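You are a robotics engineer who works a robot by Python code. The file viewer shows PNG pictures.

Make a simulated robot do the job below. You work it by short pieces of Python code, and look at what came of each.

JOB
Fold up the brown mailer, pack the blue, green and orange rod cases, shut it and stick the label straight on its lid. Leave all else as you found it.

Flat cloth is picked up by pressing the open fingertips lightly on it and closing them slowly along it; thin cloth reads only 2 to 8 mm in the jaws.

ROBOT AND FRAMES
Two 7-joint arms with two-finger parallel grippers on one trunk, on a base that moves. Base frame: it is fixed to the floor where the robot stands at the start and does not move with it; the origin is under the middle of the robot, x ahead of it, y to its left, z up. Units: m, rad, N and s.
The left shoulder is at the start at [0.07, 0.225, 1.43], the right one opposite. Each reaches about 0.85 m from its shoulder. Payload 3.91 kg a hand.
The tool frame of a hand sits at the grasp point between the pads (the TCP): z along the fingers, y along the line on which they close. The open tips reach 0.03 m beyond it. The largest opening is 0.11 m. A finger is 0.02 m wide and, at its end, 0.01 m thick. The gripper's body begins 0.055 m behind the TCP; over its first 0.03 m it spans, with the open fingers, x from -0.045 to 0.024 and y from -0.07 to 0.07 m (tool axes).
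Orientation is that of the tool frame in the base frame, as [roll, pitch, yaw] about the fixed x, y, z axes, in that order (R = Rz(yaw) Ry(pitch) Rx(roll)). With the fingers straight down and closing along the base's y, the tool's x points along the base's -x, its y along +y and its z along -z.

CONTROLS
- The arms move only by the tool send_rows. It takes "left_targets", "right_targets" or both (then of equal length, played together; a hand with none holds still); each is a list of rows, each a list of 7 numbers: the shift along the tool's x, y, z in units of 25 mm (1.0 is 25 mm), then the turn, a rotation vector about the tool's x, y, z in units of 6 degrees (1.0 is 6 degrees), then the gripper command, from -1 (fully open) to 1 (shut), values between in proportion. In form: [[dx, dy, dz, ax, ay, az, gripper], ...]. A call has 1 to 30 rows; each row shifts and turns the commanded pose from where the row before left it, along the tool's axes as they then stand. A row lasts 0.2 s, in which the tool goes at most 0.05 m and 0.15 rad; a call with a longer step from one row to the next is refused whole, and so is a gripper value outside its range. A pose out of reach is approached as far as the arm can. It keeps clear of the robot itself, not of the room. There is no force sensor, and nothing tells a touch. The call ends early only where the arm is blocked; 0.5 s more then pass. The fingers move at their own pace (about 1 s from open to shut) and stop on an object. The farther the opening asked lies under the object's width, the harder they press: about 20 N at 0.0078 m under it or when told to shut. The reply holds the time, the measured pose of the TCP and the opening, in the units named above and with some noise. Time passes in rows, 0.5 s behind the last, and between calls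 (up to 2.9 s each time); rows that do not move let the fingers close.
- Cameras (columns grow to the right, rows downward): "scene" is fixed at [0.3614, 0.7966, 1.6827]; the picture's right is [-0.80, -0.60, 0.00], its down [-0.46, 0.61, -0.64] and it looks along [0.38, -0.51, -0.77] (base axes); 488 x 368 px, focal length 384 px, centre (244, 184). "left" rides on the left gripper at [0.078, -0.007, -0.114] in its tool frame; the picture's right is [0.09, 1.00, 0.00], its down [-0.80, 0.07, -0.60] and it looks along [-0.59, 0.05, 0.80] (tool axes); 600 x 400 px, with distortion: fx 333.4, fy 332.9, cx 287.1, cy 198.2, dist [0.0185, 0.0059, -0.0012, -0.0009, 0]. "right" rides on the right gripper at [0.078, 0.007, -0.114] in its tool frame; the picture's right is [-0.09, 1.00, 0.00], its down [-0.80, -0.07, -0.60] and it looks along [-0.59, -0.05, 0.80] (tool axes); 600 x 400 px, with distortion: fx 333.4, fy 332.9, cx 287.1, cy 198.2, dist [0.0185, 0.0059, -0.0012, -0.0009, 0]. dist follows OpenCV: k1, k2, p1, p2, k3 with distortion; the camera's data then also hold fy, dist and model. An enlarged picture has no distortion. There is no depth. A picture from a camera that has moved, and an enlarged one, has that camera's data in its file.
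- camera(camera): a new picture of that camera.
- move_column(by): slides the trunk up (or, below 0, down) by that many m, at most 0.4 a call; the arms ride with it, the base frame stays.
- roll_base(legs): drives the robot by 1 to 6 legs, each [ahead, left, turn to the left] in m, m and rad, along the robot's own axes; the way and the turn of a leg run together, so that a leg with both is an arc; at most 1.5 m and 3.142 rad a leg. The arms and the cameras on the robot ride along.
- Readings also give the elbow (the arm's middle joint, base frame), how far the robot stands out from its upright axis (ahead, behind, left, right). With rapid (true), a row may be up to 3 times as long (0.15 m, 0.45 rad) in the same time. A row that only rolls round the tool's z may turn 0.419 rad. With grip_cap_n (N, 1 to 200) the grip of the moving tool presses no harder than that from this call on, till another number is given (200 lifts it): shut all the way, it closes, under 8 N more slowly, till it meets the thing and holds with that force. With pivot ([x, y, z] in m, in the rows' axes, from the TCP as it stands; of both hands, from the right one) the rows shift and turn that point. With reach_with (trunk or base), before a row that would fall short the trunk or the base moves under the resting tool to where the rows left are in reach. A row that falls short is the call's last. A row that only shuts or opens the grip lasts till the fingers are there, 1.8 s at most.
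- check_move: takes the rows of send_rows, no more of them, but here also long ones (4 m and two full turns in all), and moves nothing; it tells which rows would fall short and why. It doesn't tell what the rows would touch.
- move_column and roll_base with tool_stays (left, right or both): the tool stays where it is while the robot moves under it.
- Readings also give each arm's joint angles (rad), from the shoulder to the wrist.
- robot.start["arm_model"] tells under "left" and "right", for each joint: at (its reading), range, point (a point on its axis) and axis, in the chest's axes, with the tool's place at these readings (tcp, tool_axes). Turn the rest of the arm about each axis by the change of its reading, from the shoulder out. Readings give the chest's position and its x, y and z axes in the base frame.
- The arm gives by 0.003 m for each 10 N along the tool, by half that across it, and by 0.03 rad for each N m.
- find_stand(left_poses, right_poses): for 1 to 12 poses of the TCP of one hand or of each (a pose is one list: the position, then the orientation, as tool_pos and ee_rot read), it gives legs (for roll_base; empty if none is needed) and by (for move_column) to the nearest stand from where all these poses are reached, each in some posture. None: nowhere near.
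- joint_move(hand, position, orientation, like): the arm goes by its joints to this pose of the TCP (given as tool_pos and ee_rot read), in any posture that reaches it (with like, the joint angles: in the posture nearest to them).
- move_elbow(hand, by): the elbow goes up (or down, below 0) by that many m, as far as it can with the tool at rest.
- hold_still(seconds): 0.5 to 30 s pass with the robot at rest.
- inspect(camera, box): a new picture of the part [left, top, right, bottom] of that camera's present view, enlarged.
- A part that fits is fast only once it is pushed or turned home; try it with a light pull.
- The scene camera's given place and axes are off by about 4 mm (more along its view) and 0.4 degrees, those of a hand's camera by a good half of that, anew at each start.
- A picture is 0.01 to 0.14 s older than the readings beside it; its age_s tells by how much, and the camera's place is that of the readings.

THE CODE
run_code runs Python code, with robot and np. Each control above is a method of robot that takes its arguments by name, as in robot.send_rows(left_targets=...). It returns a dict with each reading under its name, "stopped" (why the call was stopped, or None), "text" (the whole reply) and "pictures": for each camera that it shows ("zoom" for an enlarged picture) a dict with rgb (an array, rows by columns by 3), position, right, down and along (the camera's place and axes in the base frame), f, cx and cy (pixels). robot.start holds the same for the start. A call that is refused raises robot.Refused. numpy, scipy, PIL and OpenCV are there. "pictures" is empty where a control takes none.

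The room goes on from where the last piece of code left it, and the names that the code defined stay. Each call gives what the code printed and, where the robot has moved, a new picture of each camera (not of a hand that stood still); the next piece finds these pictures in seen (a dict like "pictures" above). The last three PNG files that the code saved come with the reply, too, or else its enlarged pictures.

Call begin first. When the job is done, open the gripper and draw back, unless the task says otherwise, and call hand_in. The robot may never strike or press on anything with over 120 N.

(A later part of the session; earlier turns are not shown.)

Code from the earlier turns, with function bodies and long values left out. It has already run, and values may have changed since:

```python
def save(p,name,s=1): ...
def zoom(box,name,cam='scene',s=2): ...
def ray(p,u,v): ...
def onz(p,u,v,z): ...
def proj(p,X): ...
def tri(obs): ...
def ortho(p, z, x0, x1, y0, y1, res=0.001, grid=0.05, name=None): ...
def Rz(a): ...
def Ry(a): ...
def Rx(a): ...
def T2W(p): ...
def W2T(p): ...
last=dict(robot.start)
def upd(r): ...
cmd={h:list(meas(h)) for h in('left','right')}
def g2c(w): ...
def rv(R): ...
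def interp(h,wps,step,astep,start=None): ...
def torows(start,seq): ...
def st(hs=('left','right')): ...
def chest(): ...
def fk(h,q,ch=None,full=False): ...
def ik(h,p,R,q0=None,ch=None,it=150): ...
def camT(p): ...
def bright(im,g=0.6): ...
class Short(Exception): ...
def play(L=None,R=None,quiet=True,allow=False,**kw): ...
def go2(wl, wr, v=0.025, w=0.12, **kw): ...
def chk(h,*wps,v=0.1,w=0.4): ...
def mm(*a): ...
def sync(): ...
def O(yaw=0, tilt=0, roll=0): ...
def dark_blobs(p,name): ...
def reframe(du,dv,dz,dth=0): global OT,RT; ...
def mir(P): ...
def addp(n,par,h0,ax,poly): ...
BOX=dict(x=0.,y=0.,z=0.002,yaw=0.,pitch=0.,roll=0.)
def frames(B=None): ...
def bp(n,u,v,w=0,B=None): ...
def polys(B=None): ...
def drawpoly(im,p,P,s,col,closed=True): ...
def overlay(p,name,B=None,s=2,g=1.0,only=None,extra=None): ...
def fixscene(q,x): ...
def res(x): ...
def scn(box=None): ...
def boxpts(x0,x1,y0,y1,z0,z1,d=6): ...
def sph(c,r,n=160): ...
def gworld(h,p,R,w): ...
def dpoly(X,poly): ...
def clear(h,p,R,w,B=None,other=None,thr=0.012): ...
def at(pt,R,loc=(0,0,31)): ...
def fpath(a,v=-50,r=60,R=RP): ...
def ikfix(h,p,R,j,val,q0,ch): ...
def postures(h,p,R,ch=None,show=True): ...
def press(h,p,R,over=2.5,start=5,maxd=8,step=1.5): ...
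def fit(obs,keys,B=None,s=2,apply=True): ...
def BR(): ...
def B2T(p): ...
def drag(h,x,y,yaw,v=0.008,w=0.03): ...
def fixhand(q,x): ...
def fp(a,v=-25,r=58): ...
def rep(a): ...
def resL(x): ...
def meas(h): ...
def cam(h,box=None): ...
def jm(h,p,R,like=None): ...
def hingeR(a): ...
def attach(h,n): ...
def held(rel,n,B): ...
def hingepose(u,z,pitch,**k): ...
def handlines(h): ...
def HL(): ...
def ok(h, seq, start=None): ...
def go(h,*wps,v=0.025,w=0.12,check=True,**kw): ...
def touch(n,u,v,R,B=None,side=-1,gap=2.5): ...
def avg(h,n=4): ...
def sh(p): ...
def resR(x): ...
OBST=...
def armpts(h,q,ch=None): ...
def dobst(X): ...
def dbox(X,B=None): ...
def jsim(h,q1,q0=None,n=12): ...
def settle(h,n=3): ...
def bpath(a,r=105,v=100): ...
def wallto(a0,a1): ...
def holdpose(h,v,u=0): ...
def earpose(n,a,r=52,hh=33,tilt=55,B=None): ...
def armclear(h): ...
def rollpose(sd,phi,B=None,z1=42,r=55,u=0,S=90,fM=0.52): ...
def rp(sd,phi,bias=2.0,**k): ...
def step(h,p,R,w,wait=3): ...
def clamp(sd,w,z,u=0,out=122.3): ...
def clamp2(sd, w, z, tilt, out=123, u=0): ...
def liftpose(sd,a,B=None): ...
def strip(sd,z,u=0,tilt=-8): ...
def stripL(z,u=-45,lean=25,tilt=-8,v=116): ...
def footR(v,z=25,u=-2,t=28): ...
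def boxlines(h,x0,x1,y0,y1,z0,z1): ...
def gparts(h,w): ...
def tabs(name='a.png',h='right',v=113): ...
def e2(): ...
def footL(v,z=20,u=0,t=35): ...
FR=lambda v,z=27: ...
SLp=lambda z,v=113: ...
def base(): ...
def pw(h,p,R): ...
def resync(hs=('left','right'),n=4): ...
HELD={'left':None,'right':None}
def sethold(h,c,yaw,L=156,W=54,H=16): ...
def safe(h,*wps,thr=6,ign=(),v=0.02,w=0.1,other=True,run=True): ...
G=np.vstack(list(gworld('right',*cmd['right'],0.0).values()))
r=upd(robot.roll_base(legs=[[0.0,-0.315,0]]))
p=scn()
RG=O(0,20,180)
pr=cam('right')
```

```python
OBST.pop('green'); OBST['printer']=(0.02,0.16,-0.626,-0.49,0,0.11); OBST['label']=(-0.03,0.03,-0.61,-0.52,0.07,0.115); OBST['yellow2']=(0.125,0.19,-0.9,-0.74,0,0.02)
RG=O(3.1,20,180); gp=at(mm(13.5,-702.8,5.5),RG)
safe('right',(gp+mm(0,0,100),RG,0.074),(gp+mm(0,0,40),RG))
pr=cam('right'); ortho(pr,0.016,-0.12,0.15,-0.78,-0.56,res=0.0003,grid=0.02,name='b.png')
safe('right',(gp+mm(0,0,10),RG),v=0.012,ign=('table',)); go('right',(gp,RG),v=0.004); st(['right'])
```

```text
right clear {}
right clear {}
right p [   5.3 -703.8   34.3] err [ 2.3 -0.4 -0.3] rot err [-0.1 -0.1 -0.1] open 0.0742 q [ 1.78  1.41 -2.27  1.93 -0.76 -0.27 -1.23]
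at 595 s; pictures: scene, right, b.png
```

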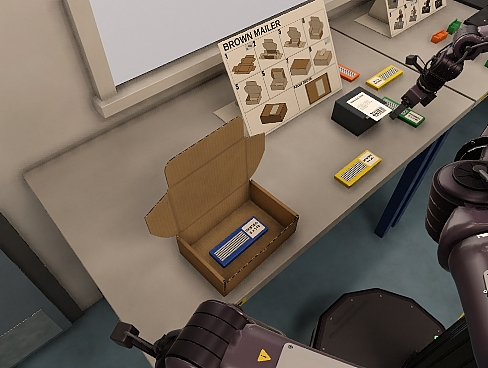

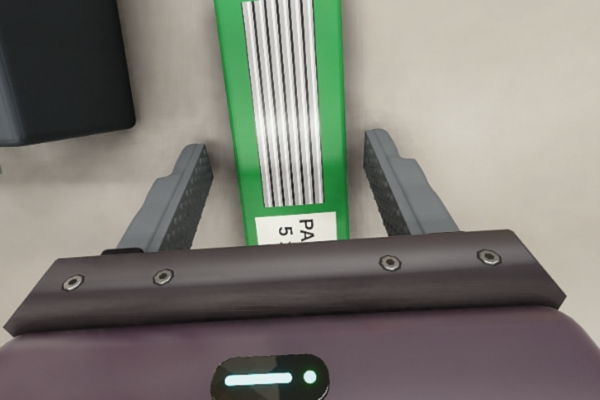

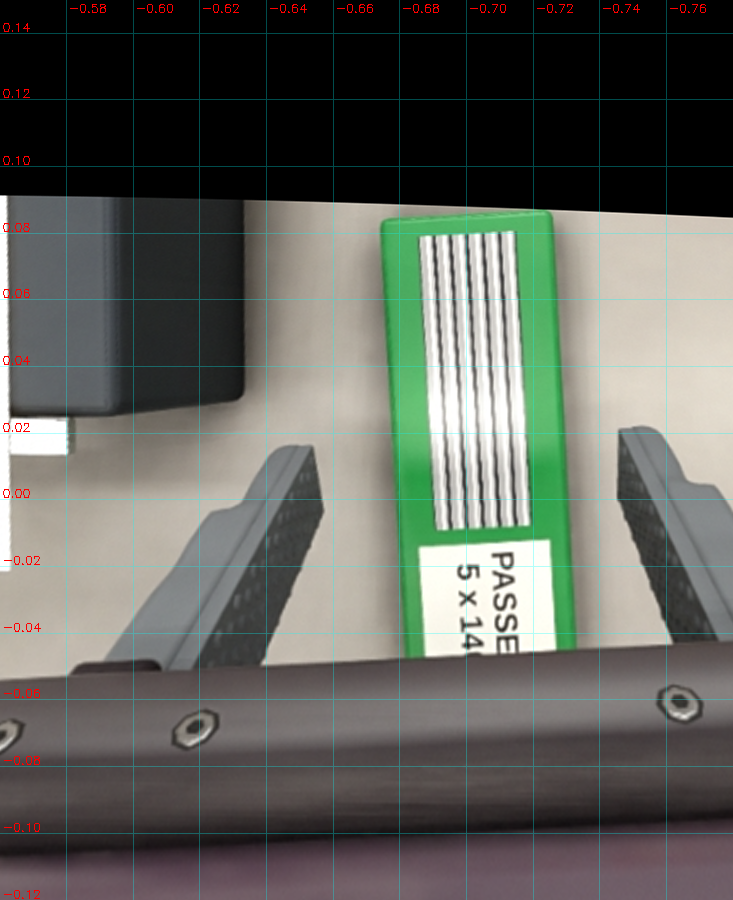

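```python
gp=gp+mm(-2,-1.2,0)
step('right',gp,RG,0.056,wait=3)
step('right',gp,RG,0.035,wait=6); st(['right']); GZ=meas('right')[0][2]
sethold('right',mm(11.5,-704,0),3.1,L=151)
go('right',(gp+mm(0,0,10),RG),v=0.004); go('right',(gp+mm(0,-5,70),RG),v=0.012); st(['right'])
RP=O(90+BOX['yaw'],20,180); pp=at(B2T(mm(0,1.5,0))*[1,1,0]+mm(0,0,5.5+3.7+16),RP)
wr=[(gp+mm(-10,-5,150),RG),(mm(-30,-600,185),O(45,20,180)),(mm(-50,-400,170),RP),(mm(-40,-150,150),RP),(pp+mm(-5,0,85),RP)]
print(safe('right',*wr,run=False))
```

```text
right p [   1.2 -704.9   35. ] err [ 0.3 -0.3  0.4] rot err [-0.1  0.1  0.1] open 0.0538 q [ 1.78  1.42 -2.27  1.94 -0.76 -0.27 -1.23]
right p [   0.5 -710.   104.6] err [-0.4 -0.4 -0. ] rot err [-0.1  0.1  0.1] open 0.0538 q [ 1.87  1.52 -2.1   2.02 -1.02 -0.23 -1.21]
right clear {}
CHECK right 30 right hand would fall short: row 29, 30 (row 29: the arm would meet the robot's body; short by 0.031 m and 0.0 rad; no clear posture reaches the last pose from here; it does with the base 0.071 m ahead and 0.071 to the left; it does with the tool turned by [0.524, -0.087, 0.0] rad about the base axes; with reach_with the robot looks for a place from which the rows are in reach)
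False
at 600 s; pictures: scene, right
```

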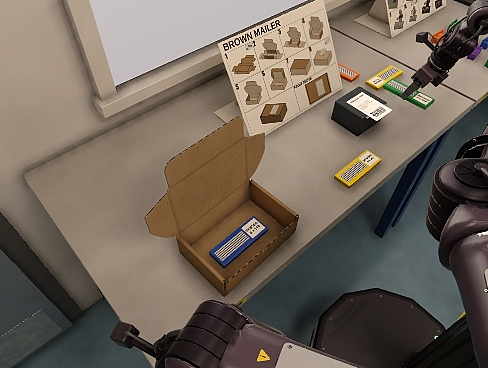

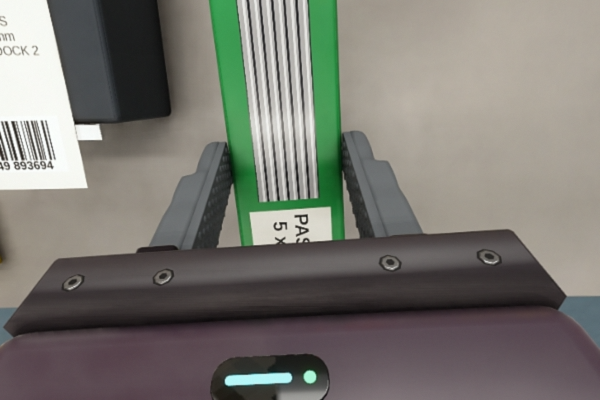

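```python
safe('right',*wr[:2],(mm(-50,-450,175),RP),w=0.08)
r=upd(robot.roll_base(legs=[[0.0,0.16,0]])); print(r['stopped'],base())
sync(); resync(n=3)
safe('right',(mm(-40,-150,150),RP),(pp+mm(-5,0,80),RP),v=0.018); print(armclear('right')); st(['right'])
pr=cam('right'); overlay(pr,'a.png',only=['base','F','B','IL','IR'],s=1)
p=scn([150,110,360,330]); overlay(p,'b.png',extra=HL(),only=['F','WL','lid'])
```

```text
right clear {}
None (array([-439., -154.]), np.float64(-0.2))
left resync [ 0.2 -0.1  0.2] [-0. -0.  0.]
right resync [-0.  -0.3  0. ] [0.  0.  0.1]
right clear {'held/box': 27.2}
81
right p [-26.    2.6 135.5] err [-0.5 -0.9  1.2] rot err [ 0.1  0.  -0.1] open 0.0538 q [ 1.66 -0.   -1.82  1.54 -0.97  0.12 -1.63]
at 613 s; pictures: scene, right, left, a.png, b.png
```

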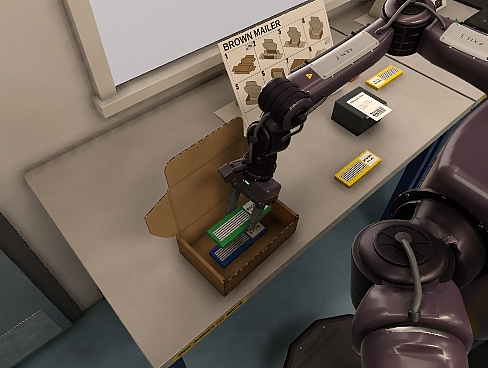

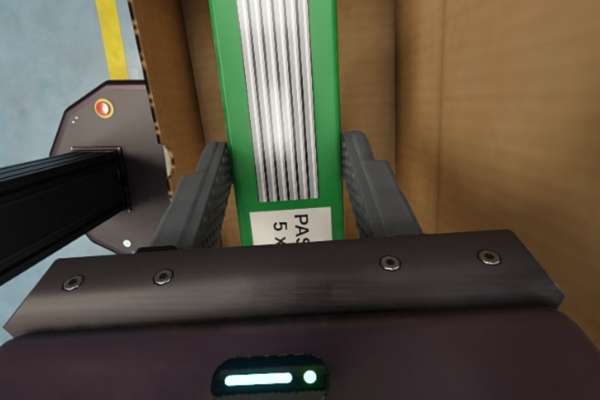

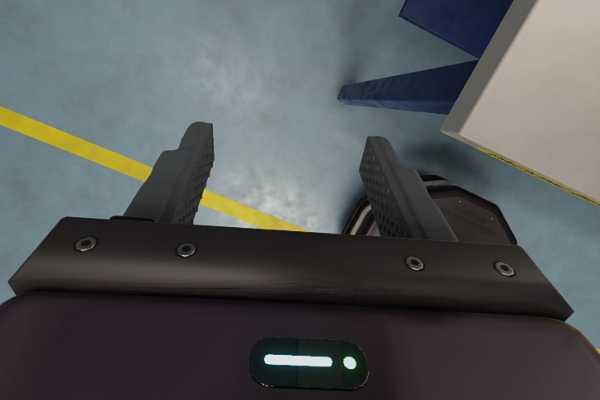

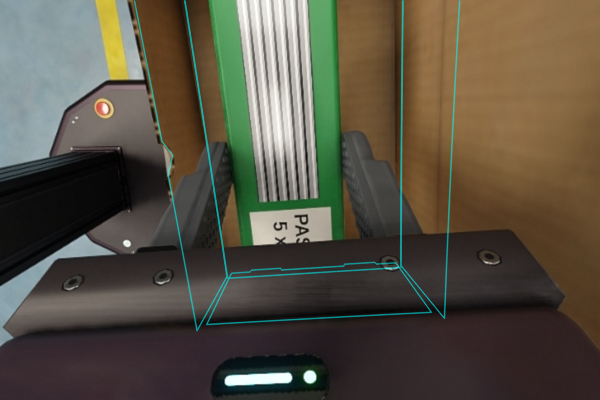

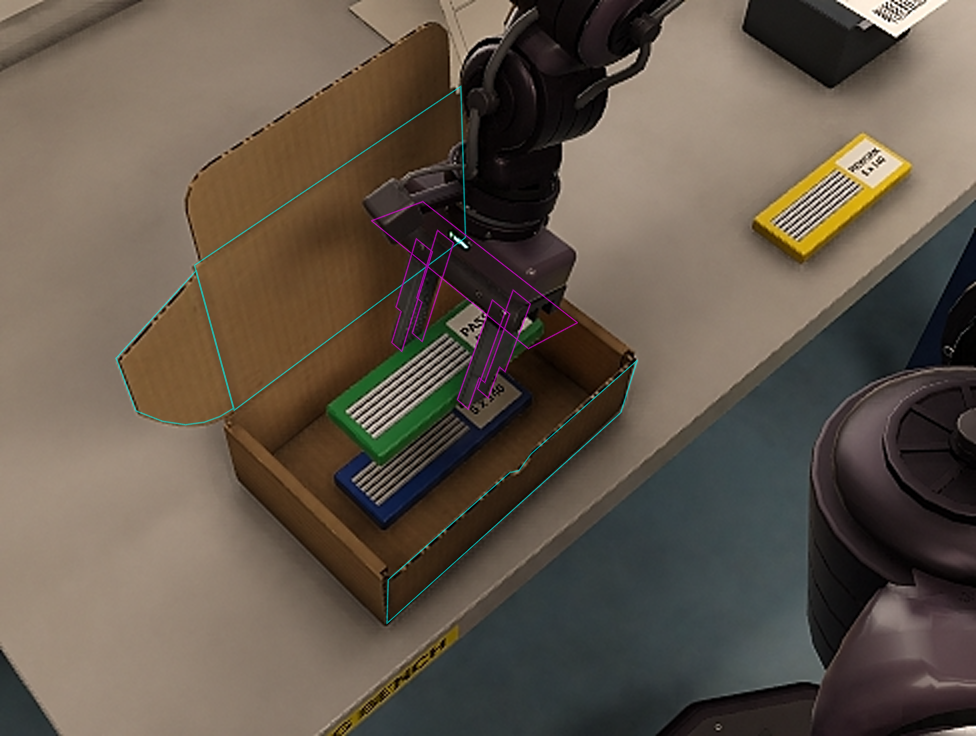

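```python
pp=pp+mm(-2,0,0)
go('right',(pp+mm(0,0,15),RP),v=0.012); go('right',(pp+mm(0,0,7),RP),v=0.004)
p=scn([190,190,290,280]); save(p,'a.png',2)
for dz in(4,1.5,-1):
    go('right',(pp+mm(0,0,dz),RP),v=0.003); print(dz,np.round((meas('right')[0]-cmd['right'][0])*1000,1))
p=scn([190,190,290,280]); save(p,'b.png',2)
```

```text
4 [-1.1  0.7  1.1]
1.5 [-0.6  1.2  1.7]
-1 [-0.7 -0.2  1.9]
at 618 s; pictures: scene, right, a.png, b.png
```

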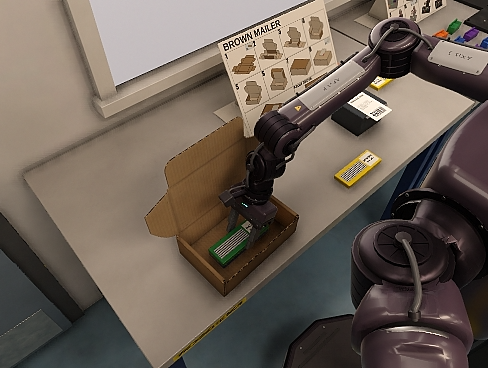

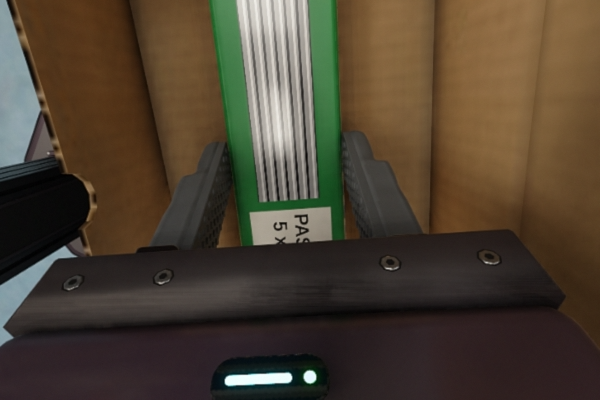

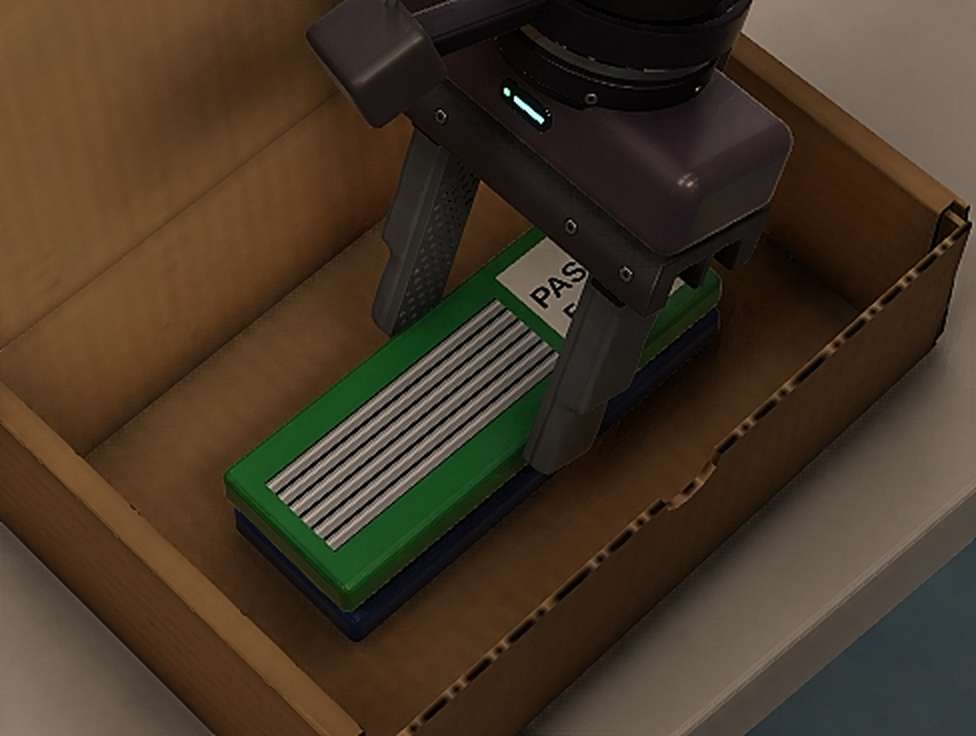

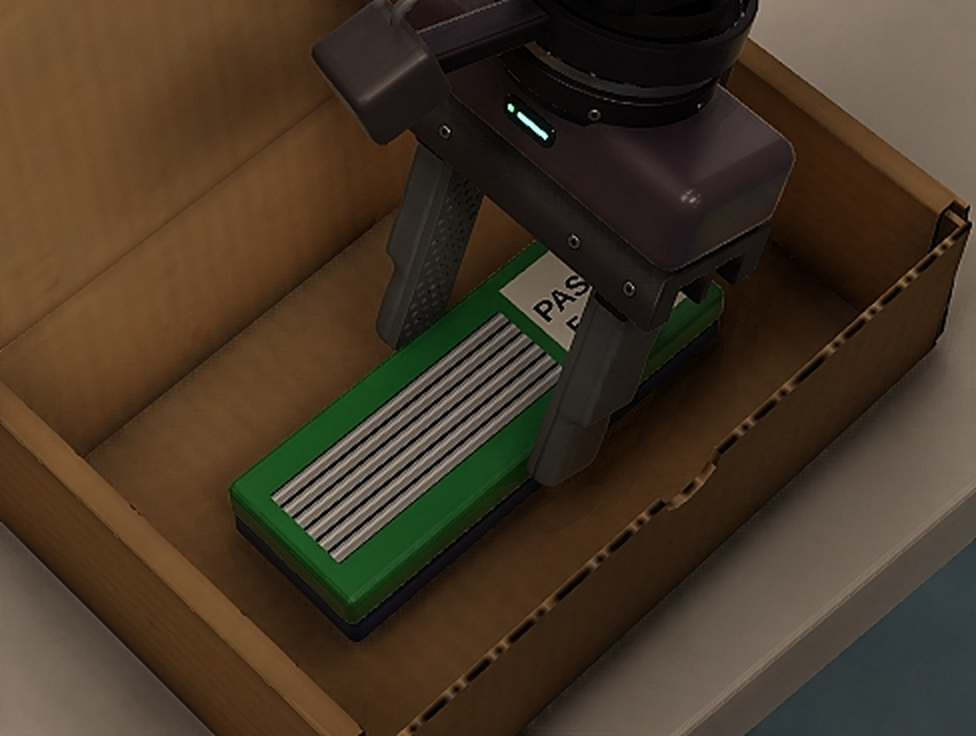

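```python
go('right',(pp+mm(0,0,-3),RP),v=0.002); print(np.round((meas('right')[0]-cmd['right'][0])*1000,1))
step('right',pp+mm(0,0,-2),RP,0.072,wait=6); HELD['right']=None; PZ2=meas('right')[0]; print(PZ2)
go('right',(pp+mm(0,0,18),RP),v=0.006)
safe('right',(pp+mm(-8,0,100),RP),(mm(-50,-150,180),RP),(mm(-50,-420,190),O(45,20,180)))
p=scn([190,190,290,280]); save(p,'a.png',1)
r=upd(robot.roll_base(legs=[[0.0,-0.25,0]])); print(r['stopped'],base())
sync(); resync(n=3); st()
```

```text
[-0.7  1.5  1.4]
[-0.0225  0.0037  0.0535]
right clear {}
None (array([-441., -411.]), np.float64(-0.9))
left resync [ 0.9  2.2 -0.9] [-0.1 -0.  -0. ]
right resync [-1.2 -0.  -1.7] [-0.1  0.1 -0. ]
left p [-200.5  217.4  172. ] err [ 0.  0. -0.] rot err [-0.  0. -0.] open 0.0718 q [ 1.31  2.28 -1.55  1.89 -1.    0.1  -1.56]
right p [ -54.8 -678.2  188.4] err [0.  0.1 0. ] rot err [0. 0. 0.] open 0.0717 q [ 1.79  1.48 -1.79  2.31 -1.21  0.01 -1.54]
at 632 s; pictures: scene, right, left, a.png
```

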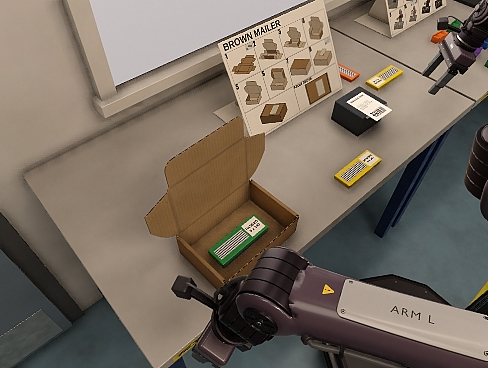

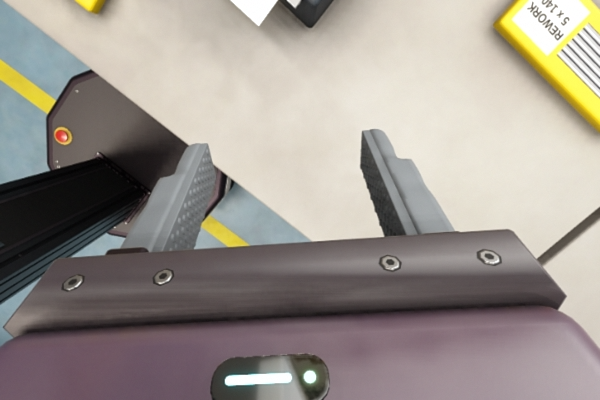

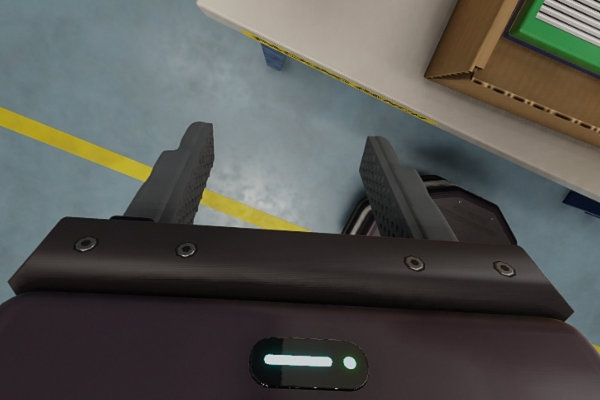

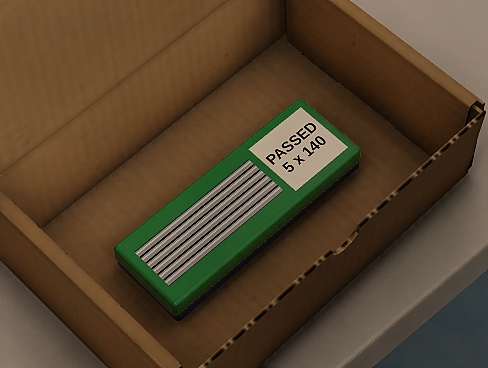

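```python
RO=O(0,30,180)
safe('right',(mm(30,-770,190),O(10,25,180),0.09),(mm(270,-770,150),RO)); st(['right'])
pr=cam('right'); save(pr,'a.png',2); PR3=pr
ortho(pr,0.014,0.16,0.44,-0.82,-0.60,res=0.0003,grid=0.02,name='b.png')
```

```text
right clear {}
right p [ 272.4 -768.1  151. ] err [2.4 1.9 1. ] rot err [-0.3  0.  -0.1] open 0.0897 q [ 1.61  0.73 -1.82  1.04 -0.89 -0.03 -1.24]
at 637 s; pictures: scene, right, a.png, b.png
```

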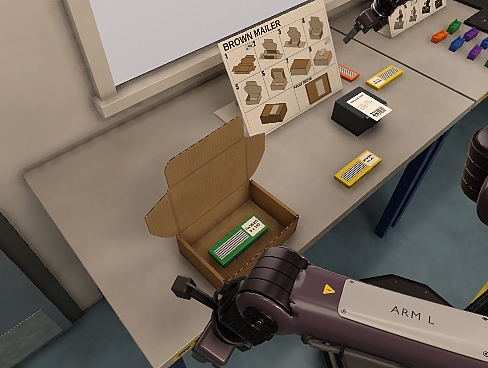

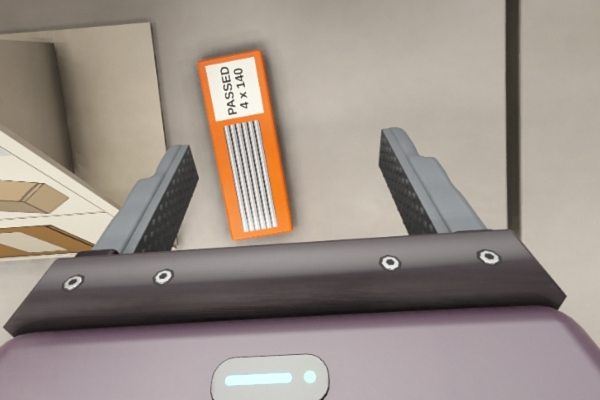

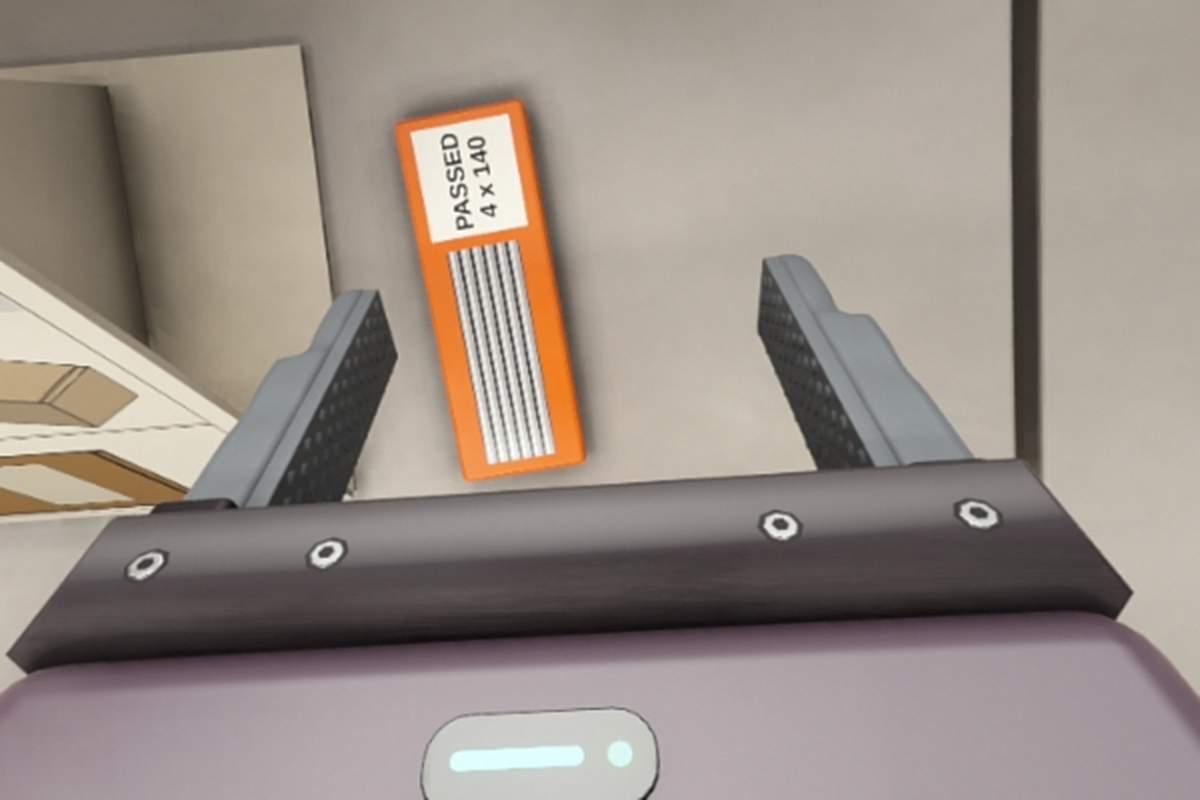

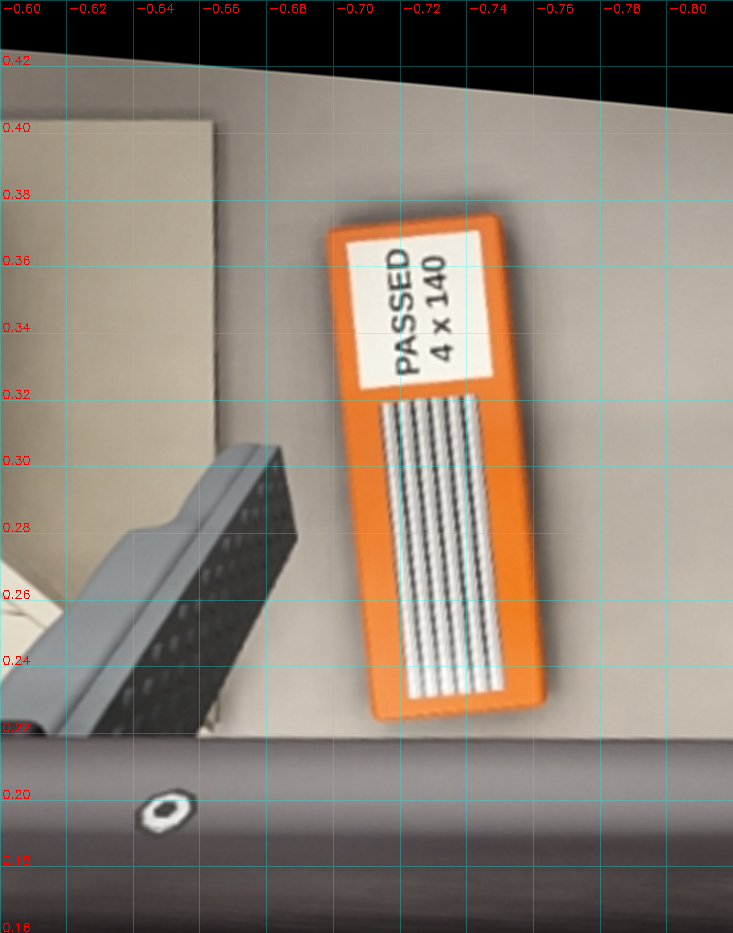

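```python
OBST.pop('orange'); OBST['card']=(0.21,0.42,-0.662,-0.225,0,0.36)
RO=O(5.4,26,180); gp=at(mm(300,-731.5,6),RO)
safe('right',(gp+mm(0,-10,90),RO,0.072),(gp+mm(0,-2,40),RO),thr=8)
pr=cam('right'); ortho(pr,0.014,0.16,0.44,-0.82,-0.60,res=0.0003,grid=0.02,name='b.png')
print(dobst(armpts('right',last['right_joint angles']))); st(['right'])
print(safe('right',(gp,RO),run=False,ign=('table',)))
```

```text
right clear {'card': 14.3}
{'yellow1': np.float64(0.3748063138579767), 'printer': np.float64(0.1687756191067645), 'card': np.float64(0.025465123601748064), 'wall': np.float64(0.3013568598573503), 'yellow2': np.float64(0.23071853122956454), 'label': np.float64(0.21060079784465122)}
right p [ 288.4 -734.2   74. ] err [2.  0.6 0.1] rot err [-0.1 -0.1 -0.1] open 0.0715 q [ 1.47  0.51 -1.86  0.74 -0.82  0.1  -1.35]
right clear {'card': 12.3, 'f/table': 1.6}
True
at 639 s; pictures: scene, right, b.png
```

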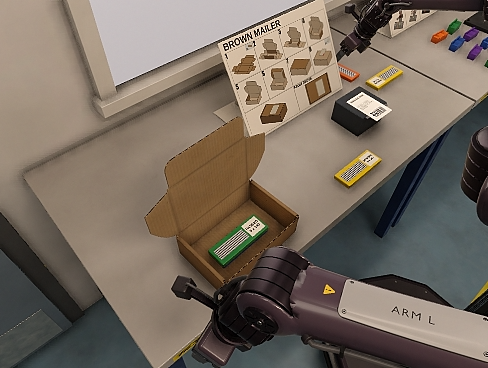

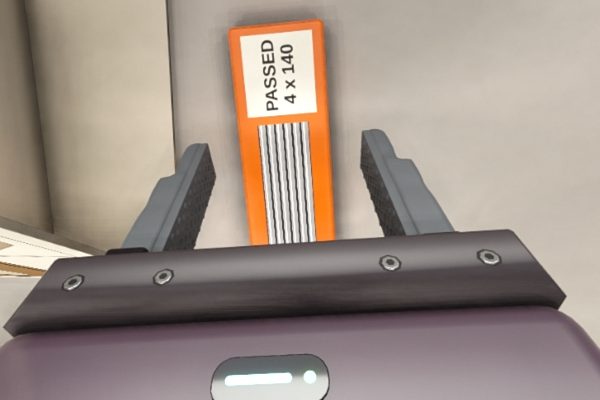

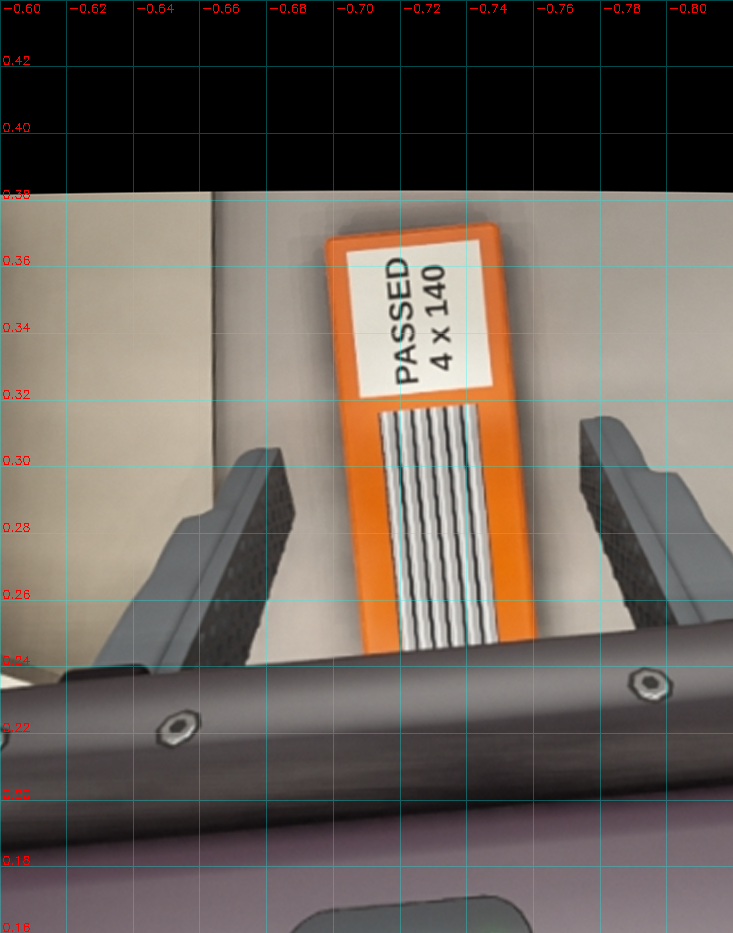

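```python
gp=at(mm(297,-731.7,6),RO)
go('right',(gp+mm(0,0,10),RO),v=0.01); go('right',(gp,RO),v=0.004); st(['right'])
step('right',gp,RO,0.056,wait=3)
step('right',gp,RO,0.035,wait=6); st(['right']); GZ3=meas('right')[0][2]
sethold('right',mm(297,-731.5,0),5.4,L=151)
go('right',(gp+mm(0,0,10),RO),v=0.004); go('right',(gp+mm(-5,-20,70),RO),v=0.012); st(['right'])
```

```text
right p [ 283.7 -733.    34.6] err [0.2 0.  0.7] rot err [-0.2 -0.1  0.1] open 0.0715 q [ 1.39  0.48 -1.87  0.67 -0.74  0.1  -1.36]
right p [ 286.2 -733.3   35.8] err [ 2.7 -0.3  1.9] rot err [-0.3 -0.   0.1] open 0.0532 q [ 1.39  0.48 -1.87  0.68 -0.75  0.1  -1.36]
right p [ 279.4 -751.7  105.9] err [0.9 1.3 2. ] rot err [-0.3  0.1 -0. ] open 0.0532 q [ 1.53  0.6  -1.84  0.84 -0.87  0.08 -1.36]
at 647 s; pictures: scene, right
```

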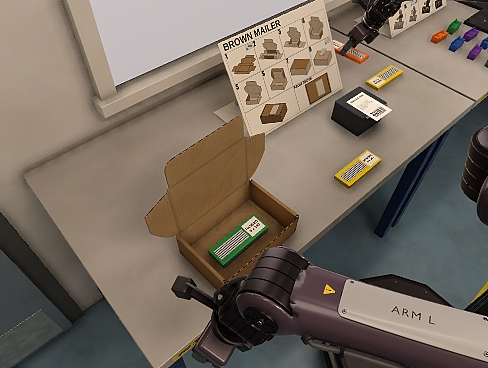

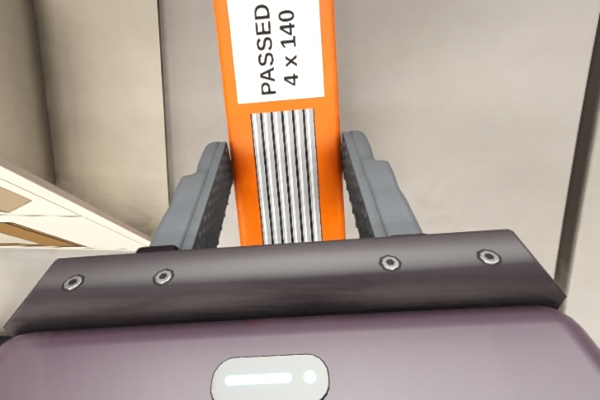

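```python
RP=O(90+BOX['yaw'],26,180); pp=at(B2T(mm(-2,1,0))*[1,1,0]+mm(0,0,6+3.7+29),RP)
safe('right',(mm(200,-770,170),RO),(mm(20,-770,185),O(20,26,180)),(mm(-45,-700,190),RP),w=0.08)
r=upd(robot.roll_base(legs=[[0.0,0.30,0.012]])); print(r['stopped'],base())
sync(); resync(n=3)
safe('right',(mm(-40,-150,160),RP),(pp+mm(-5,0,70),RP),v=0.018); print(armclear('right')); st(['right'])
pr=cam('right'); overlay(pr,'a.png',only=['base','F','B','IL','IR'],s=1)
go('right',(pp+mm(0,0,15),RP),v=0.012); go('right',(pp+mm(0,0,8),RP),v=0.004)
p=scn([190,190,290,280]); save(p,'b.png',2)
```

```text
right clear {}
None (array([-437., -109.]), np.float64(0.0))
left resync [ 2.1 -1.2  0.8] [ 0. -0.  0.]
right resync [-0.4 -0.1  1.8] [0.1 0.  0. ]
right clear {}
76
right p [-26.7  -0.1 136. ] err [ 0.5  0.1 -0.6] rot err [-0.  -0.1 -0.1] open 0.0532 q [ 1.49  0.27 -1.65  1.73 -1.03 -0.01 -1.77]
at 666 s; pictures: scene, right, left, a.png, b.png
```

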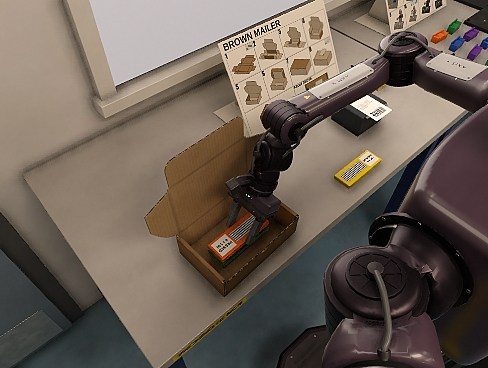

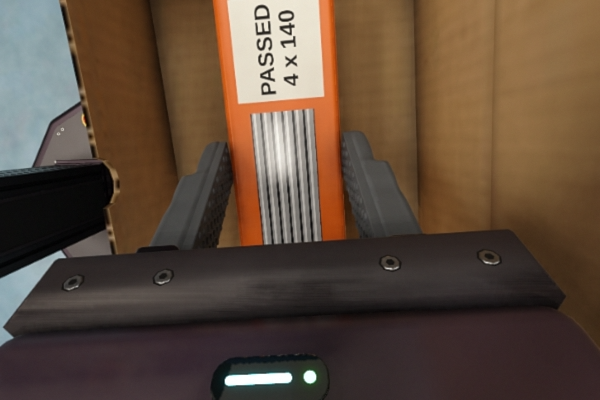

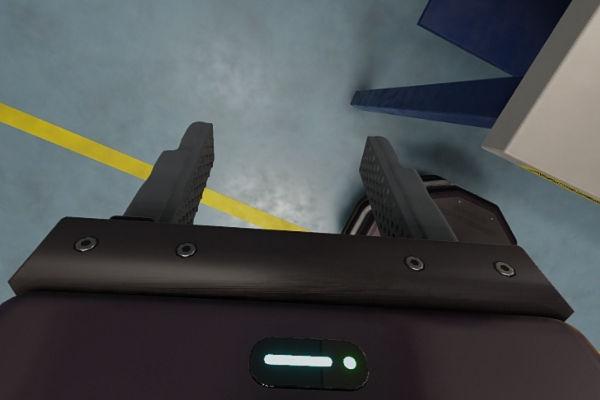

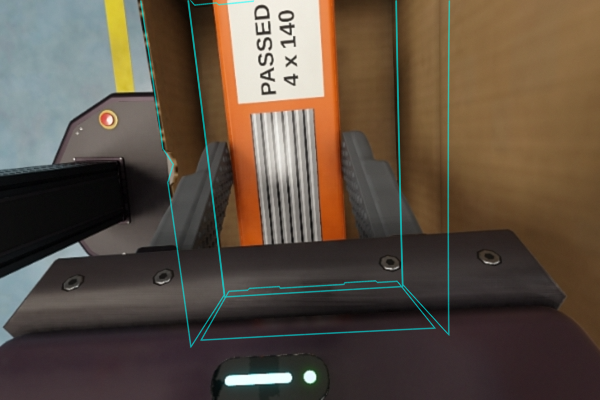

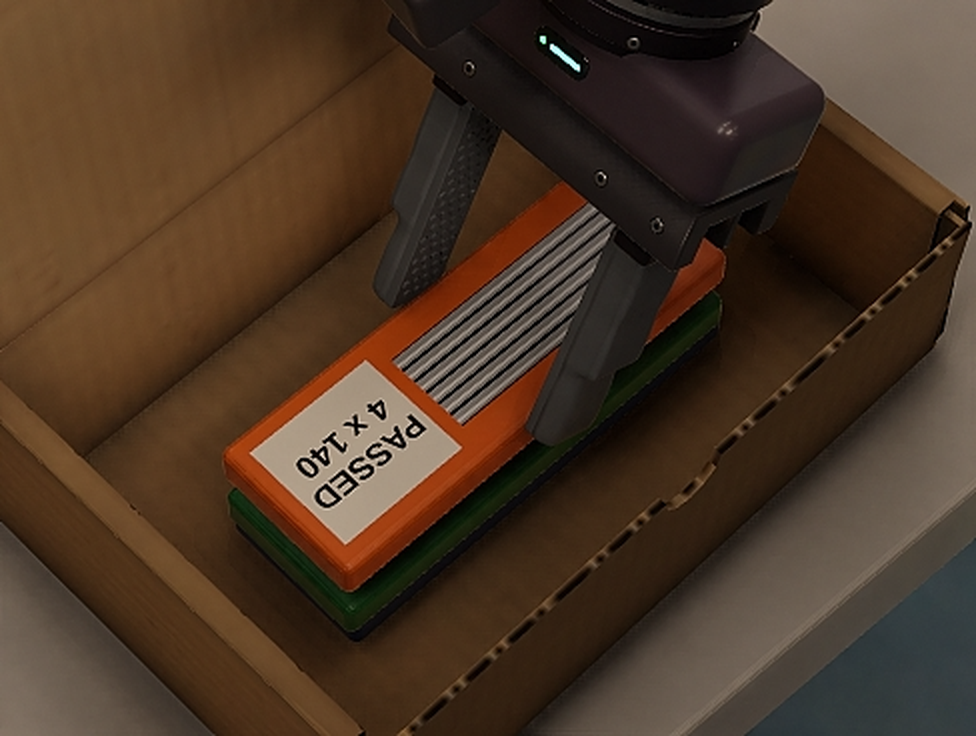

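```python
pp=pp+mm(0,1.5,0)
for dz in(3,0,-2,-4,-6,-8):
    go('right',(pp+mm(0,0,dz),RP),v=0.003); e=(meas('right')[0]-cmd['right'][0])*1000; print(dz,np.round(e,1))
    if e[2]>2.6: break
p=scn([190,190,290,280]); save(p,'b.png',2)
```

```text
3 [-0.1  0.6 -1.4]
0 [-0.   0.2  0.1]
-2 [-0.   0.2  2.1]
-4 [-0.   0.2  4. ]
at 668 s; pictures: scene, right, b.png
```

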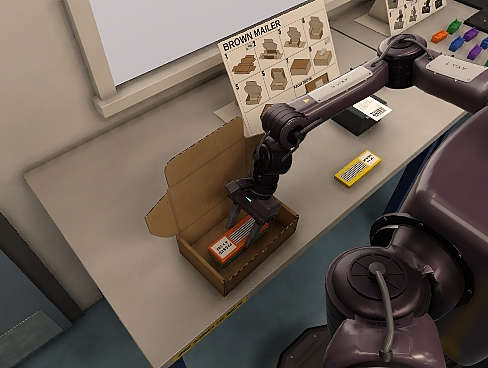

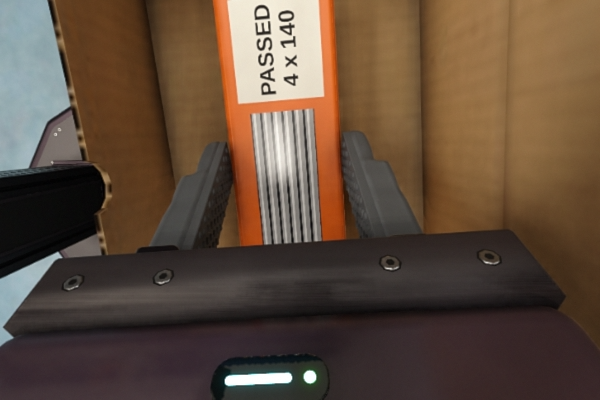

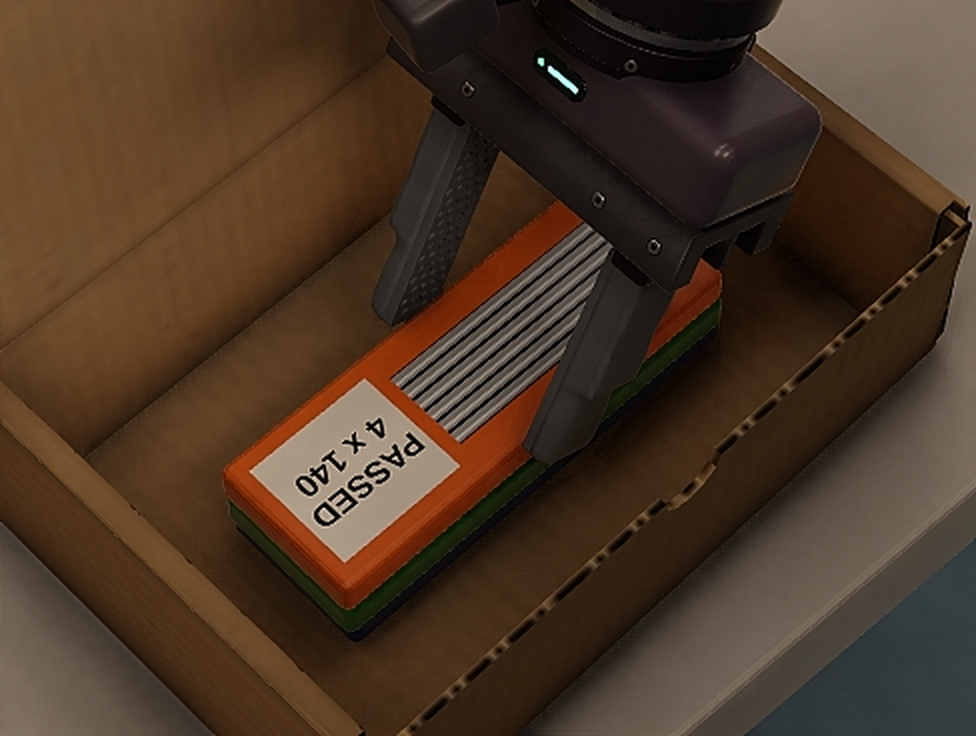

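```python
go('right',(pp+mm(0,0,0),RP),v=0.002)
step('right',pp,RP,0.072,wait=6); HELD['right']=None
go('right',(pp+mm(0,0,18),RP),v=0.006)
safe('right',(pp+mm(-8,0,90),RP),(mm(-50,-150,180),RP),(mm(-60,-400,190),RP))
p=scn([150,100,360,310]); overlay(p,'a.png')
p=scn([235,50,305,115]); save(p,'b.png',2)
p=scn([280,10,350,75]); save(p,'c.png',2)
```

```text
right clear {}
at 677 s; pictures: scene, right, a.png, b.png, c.png
```

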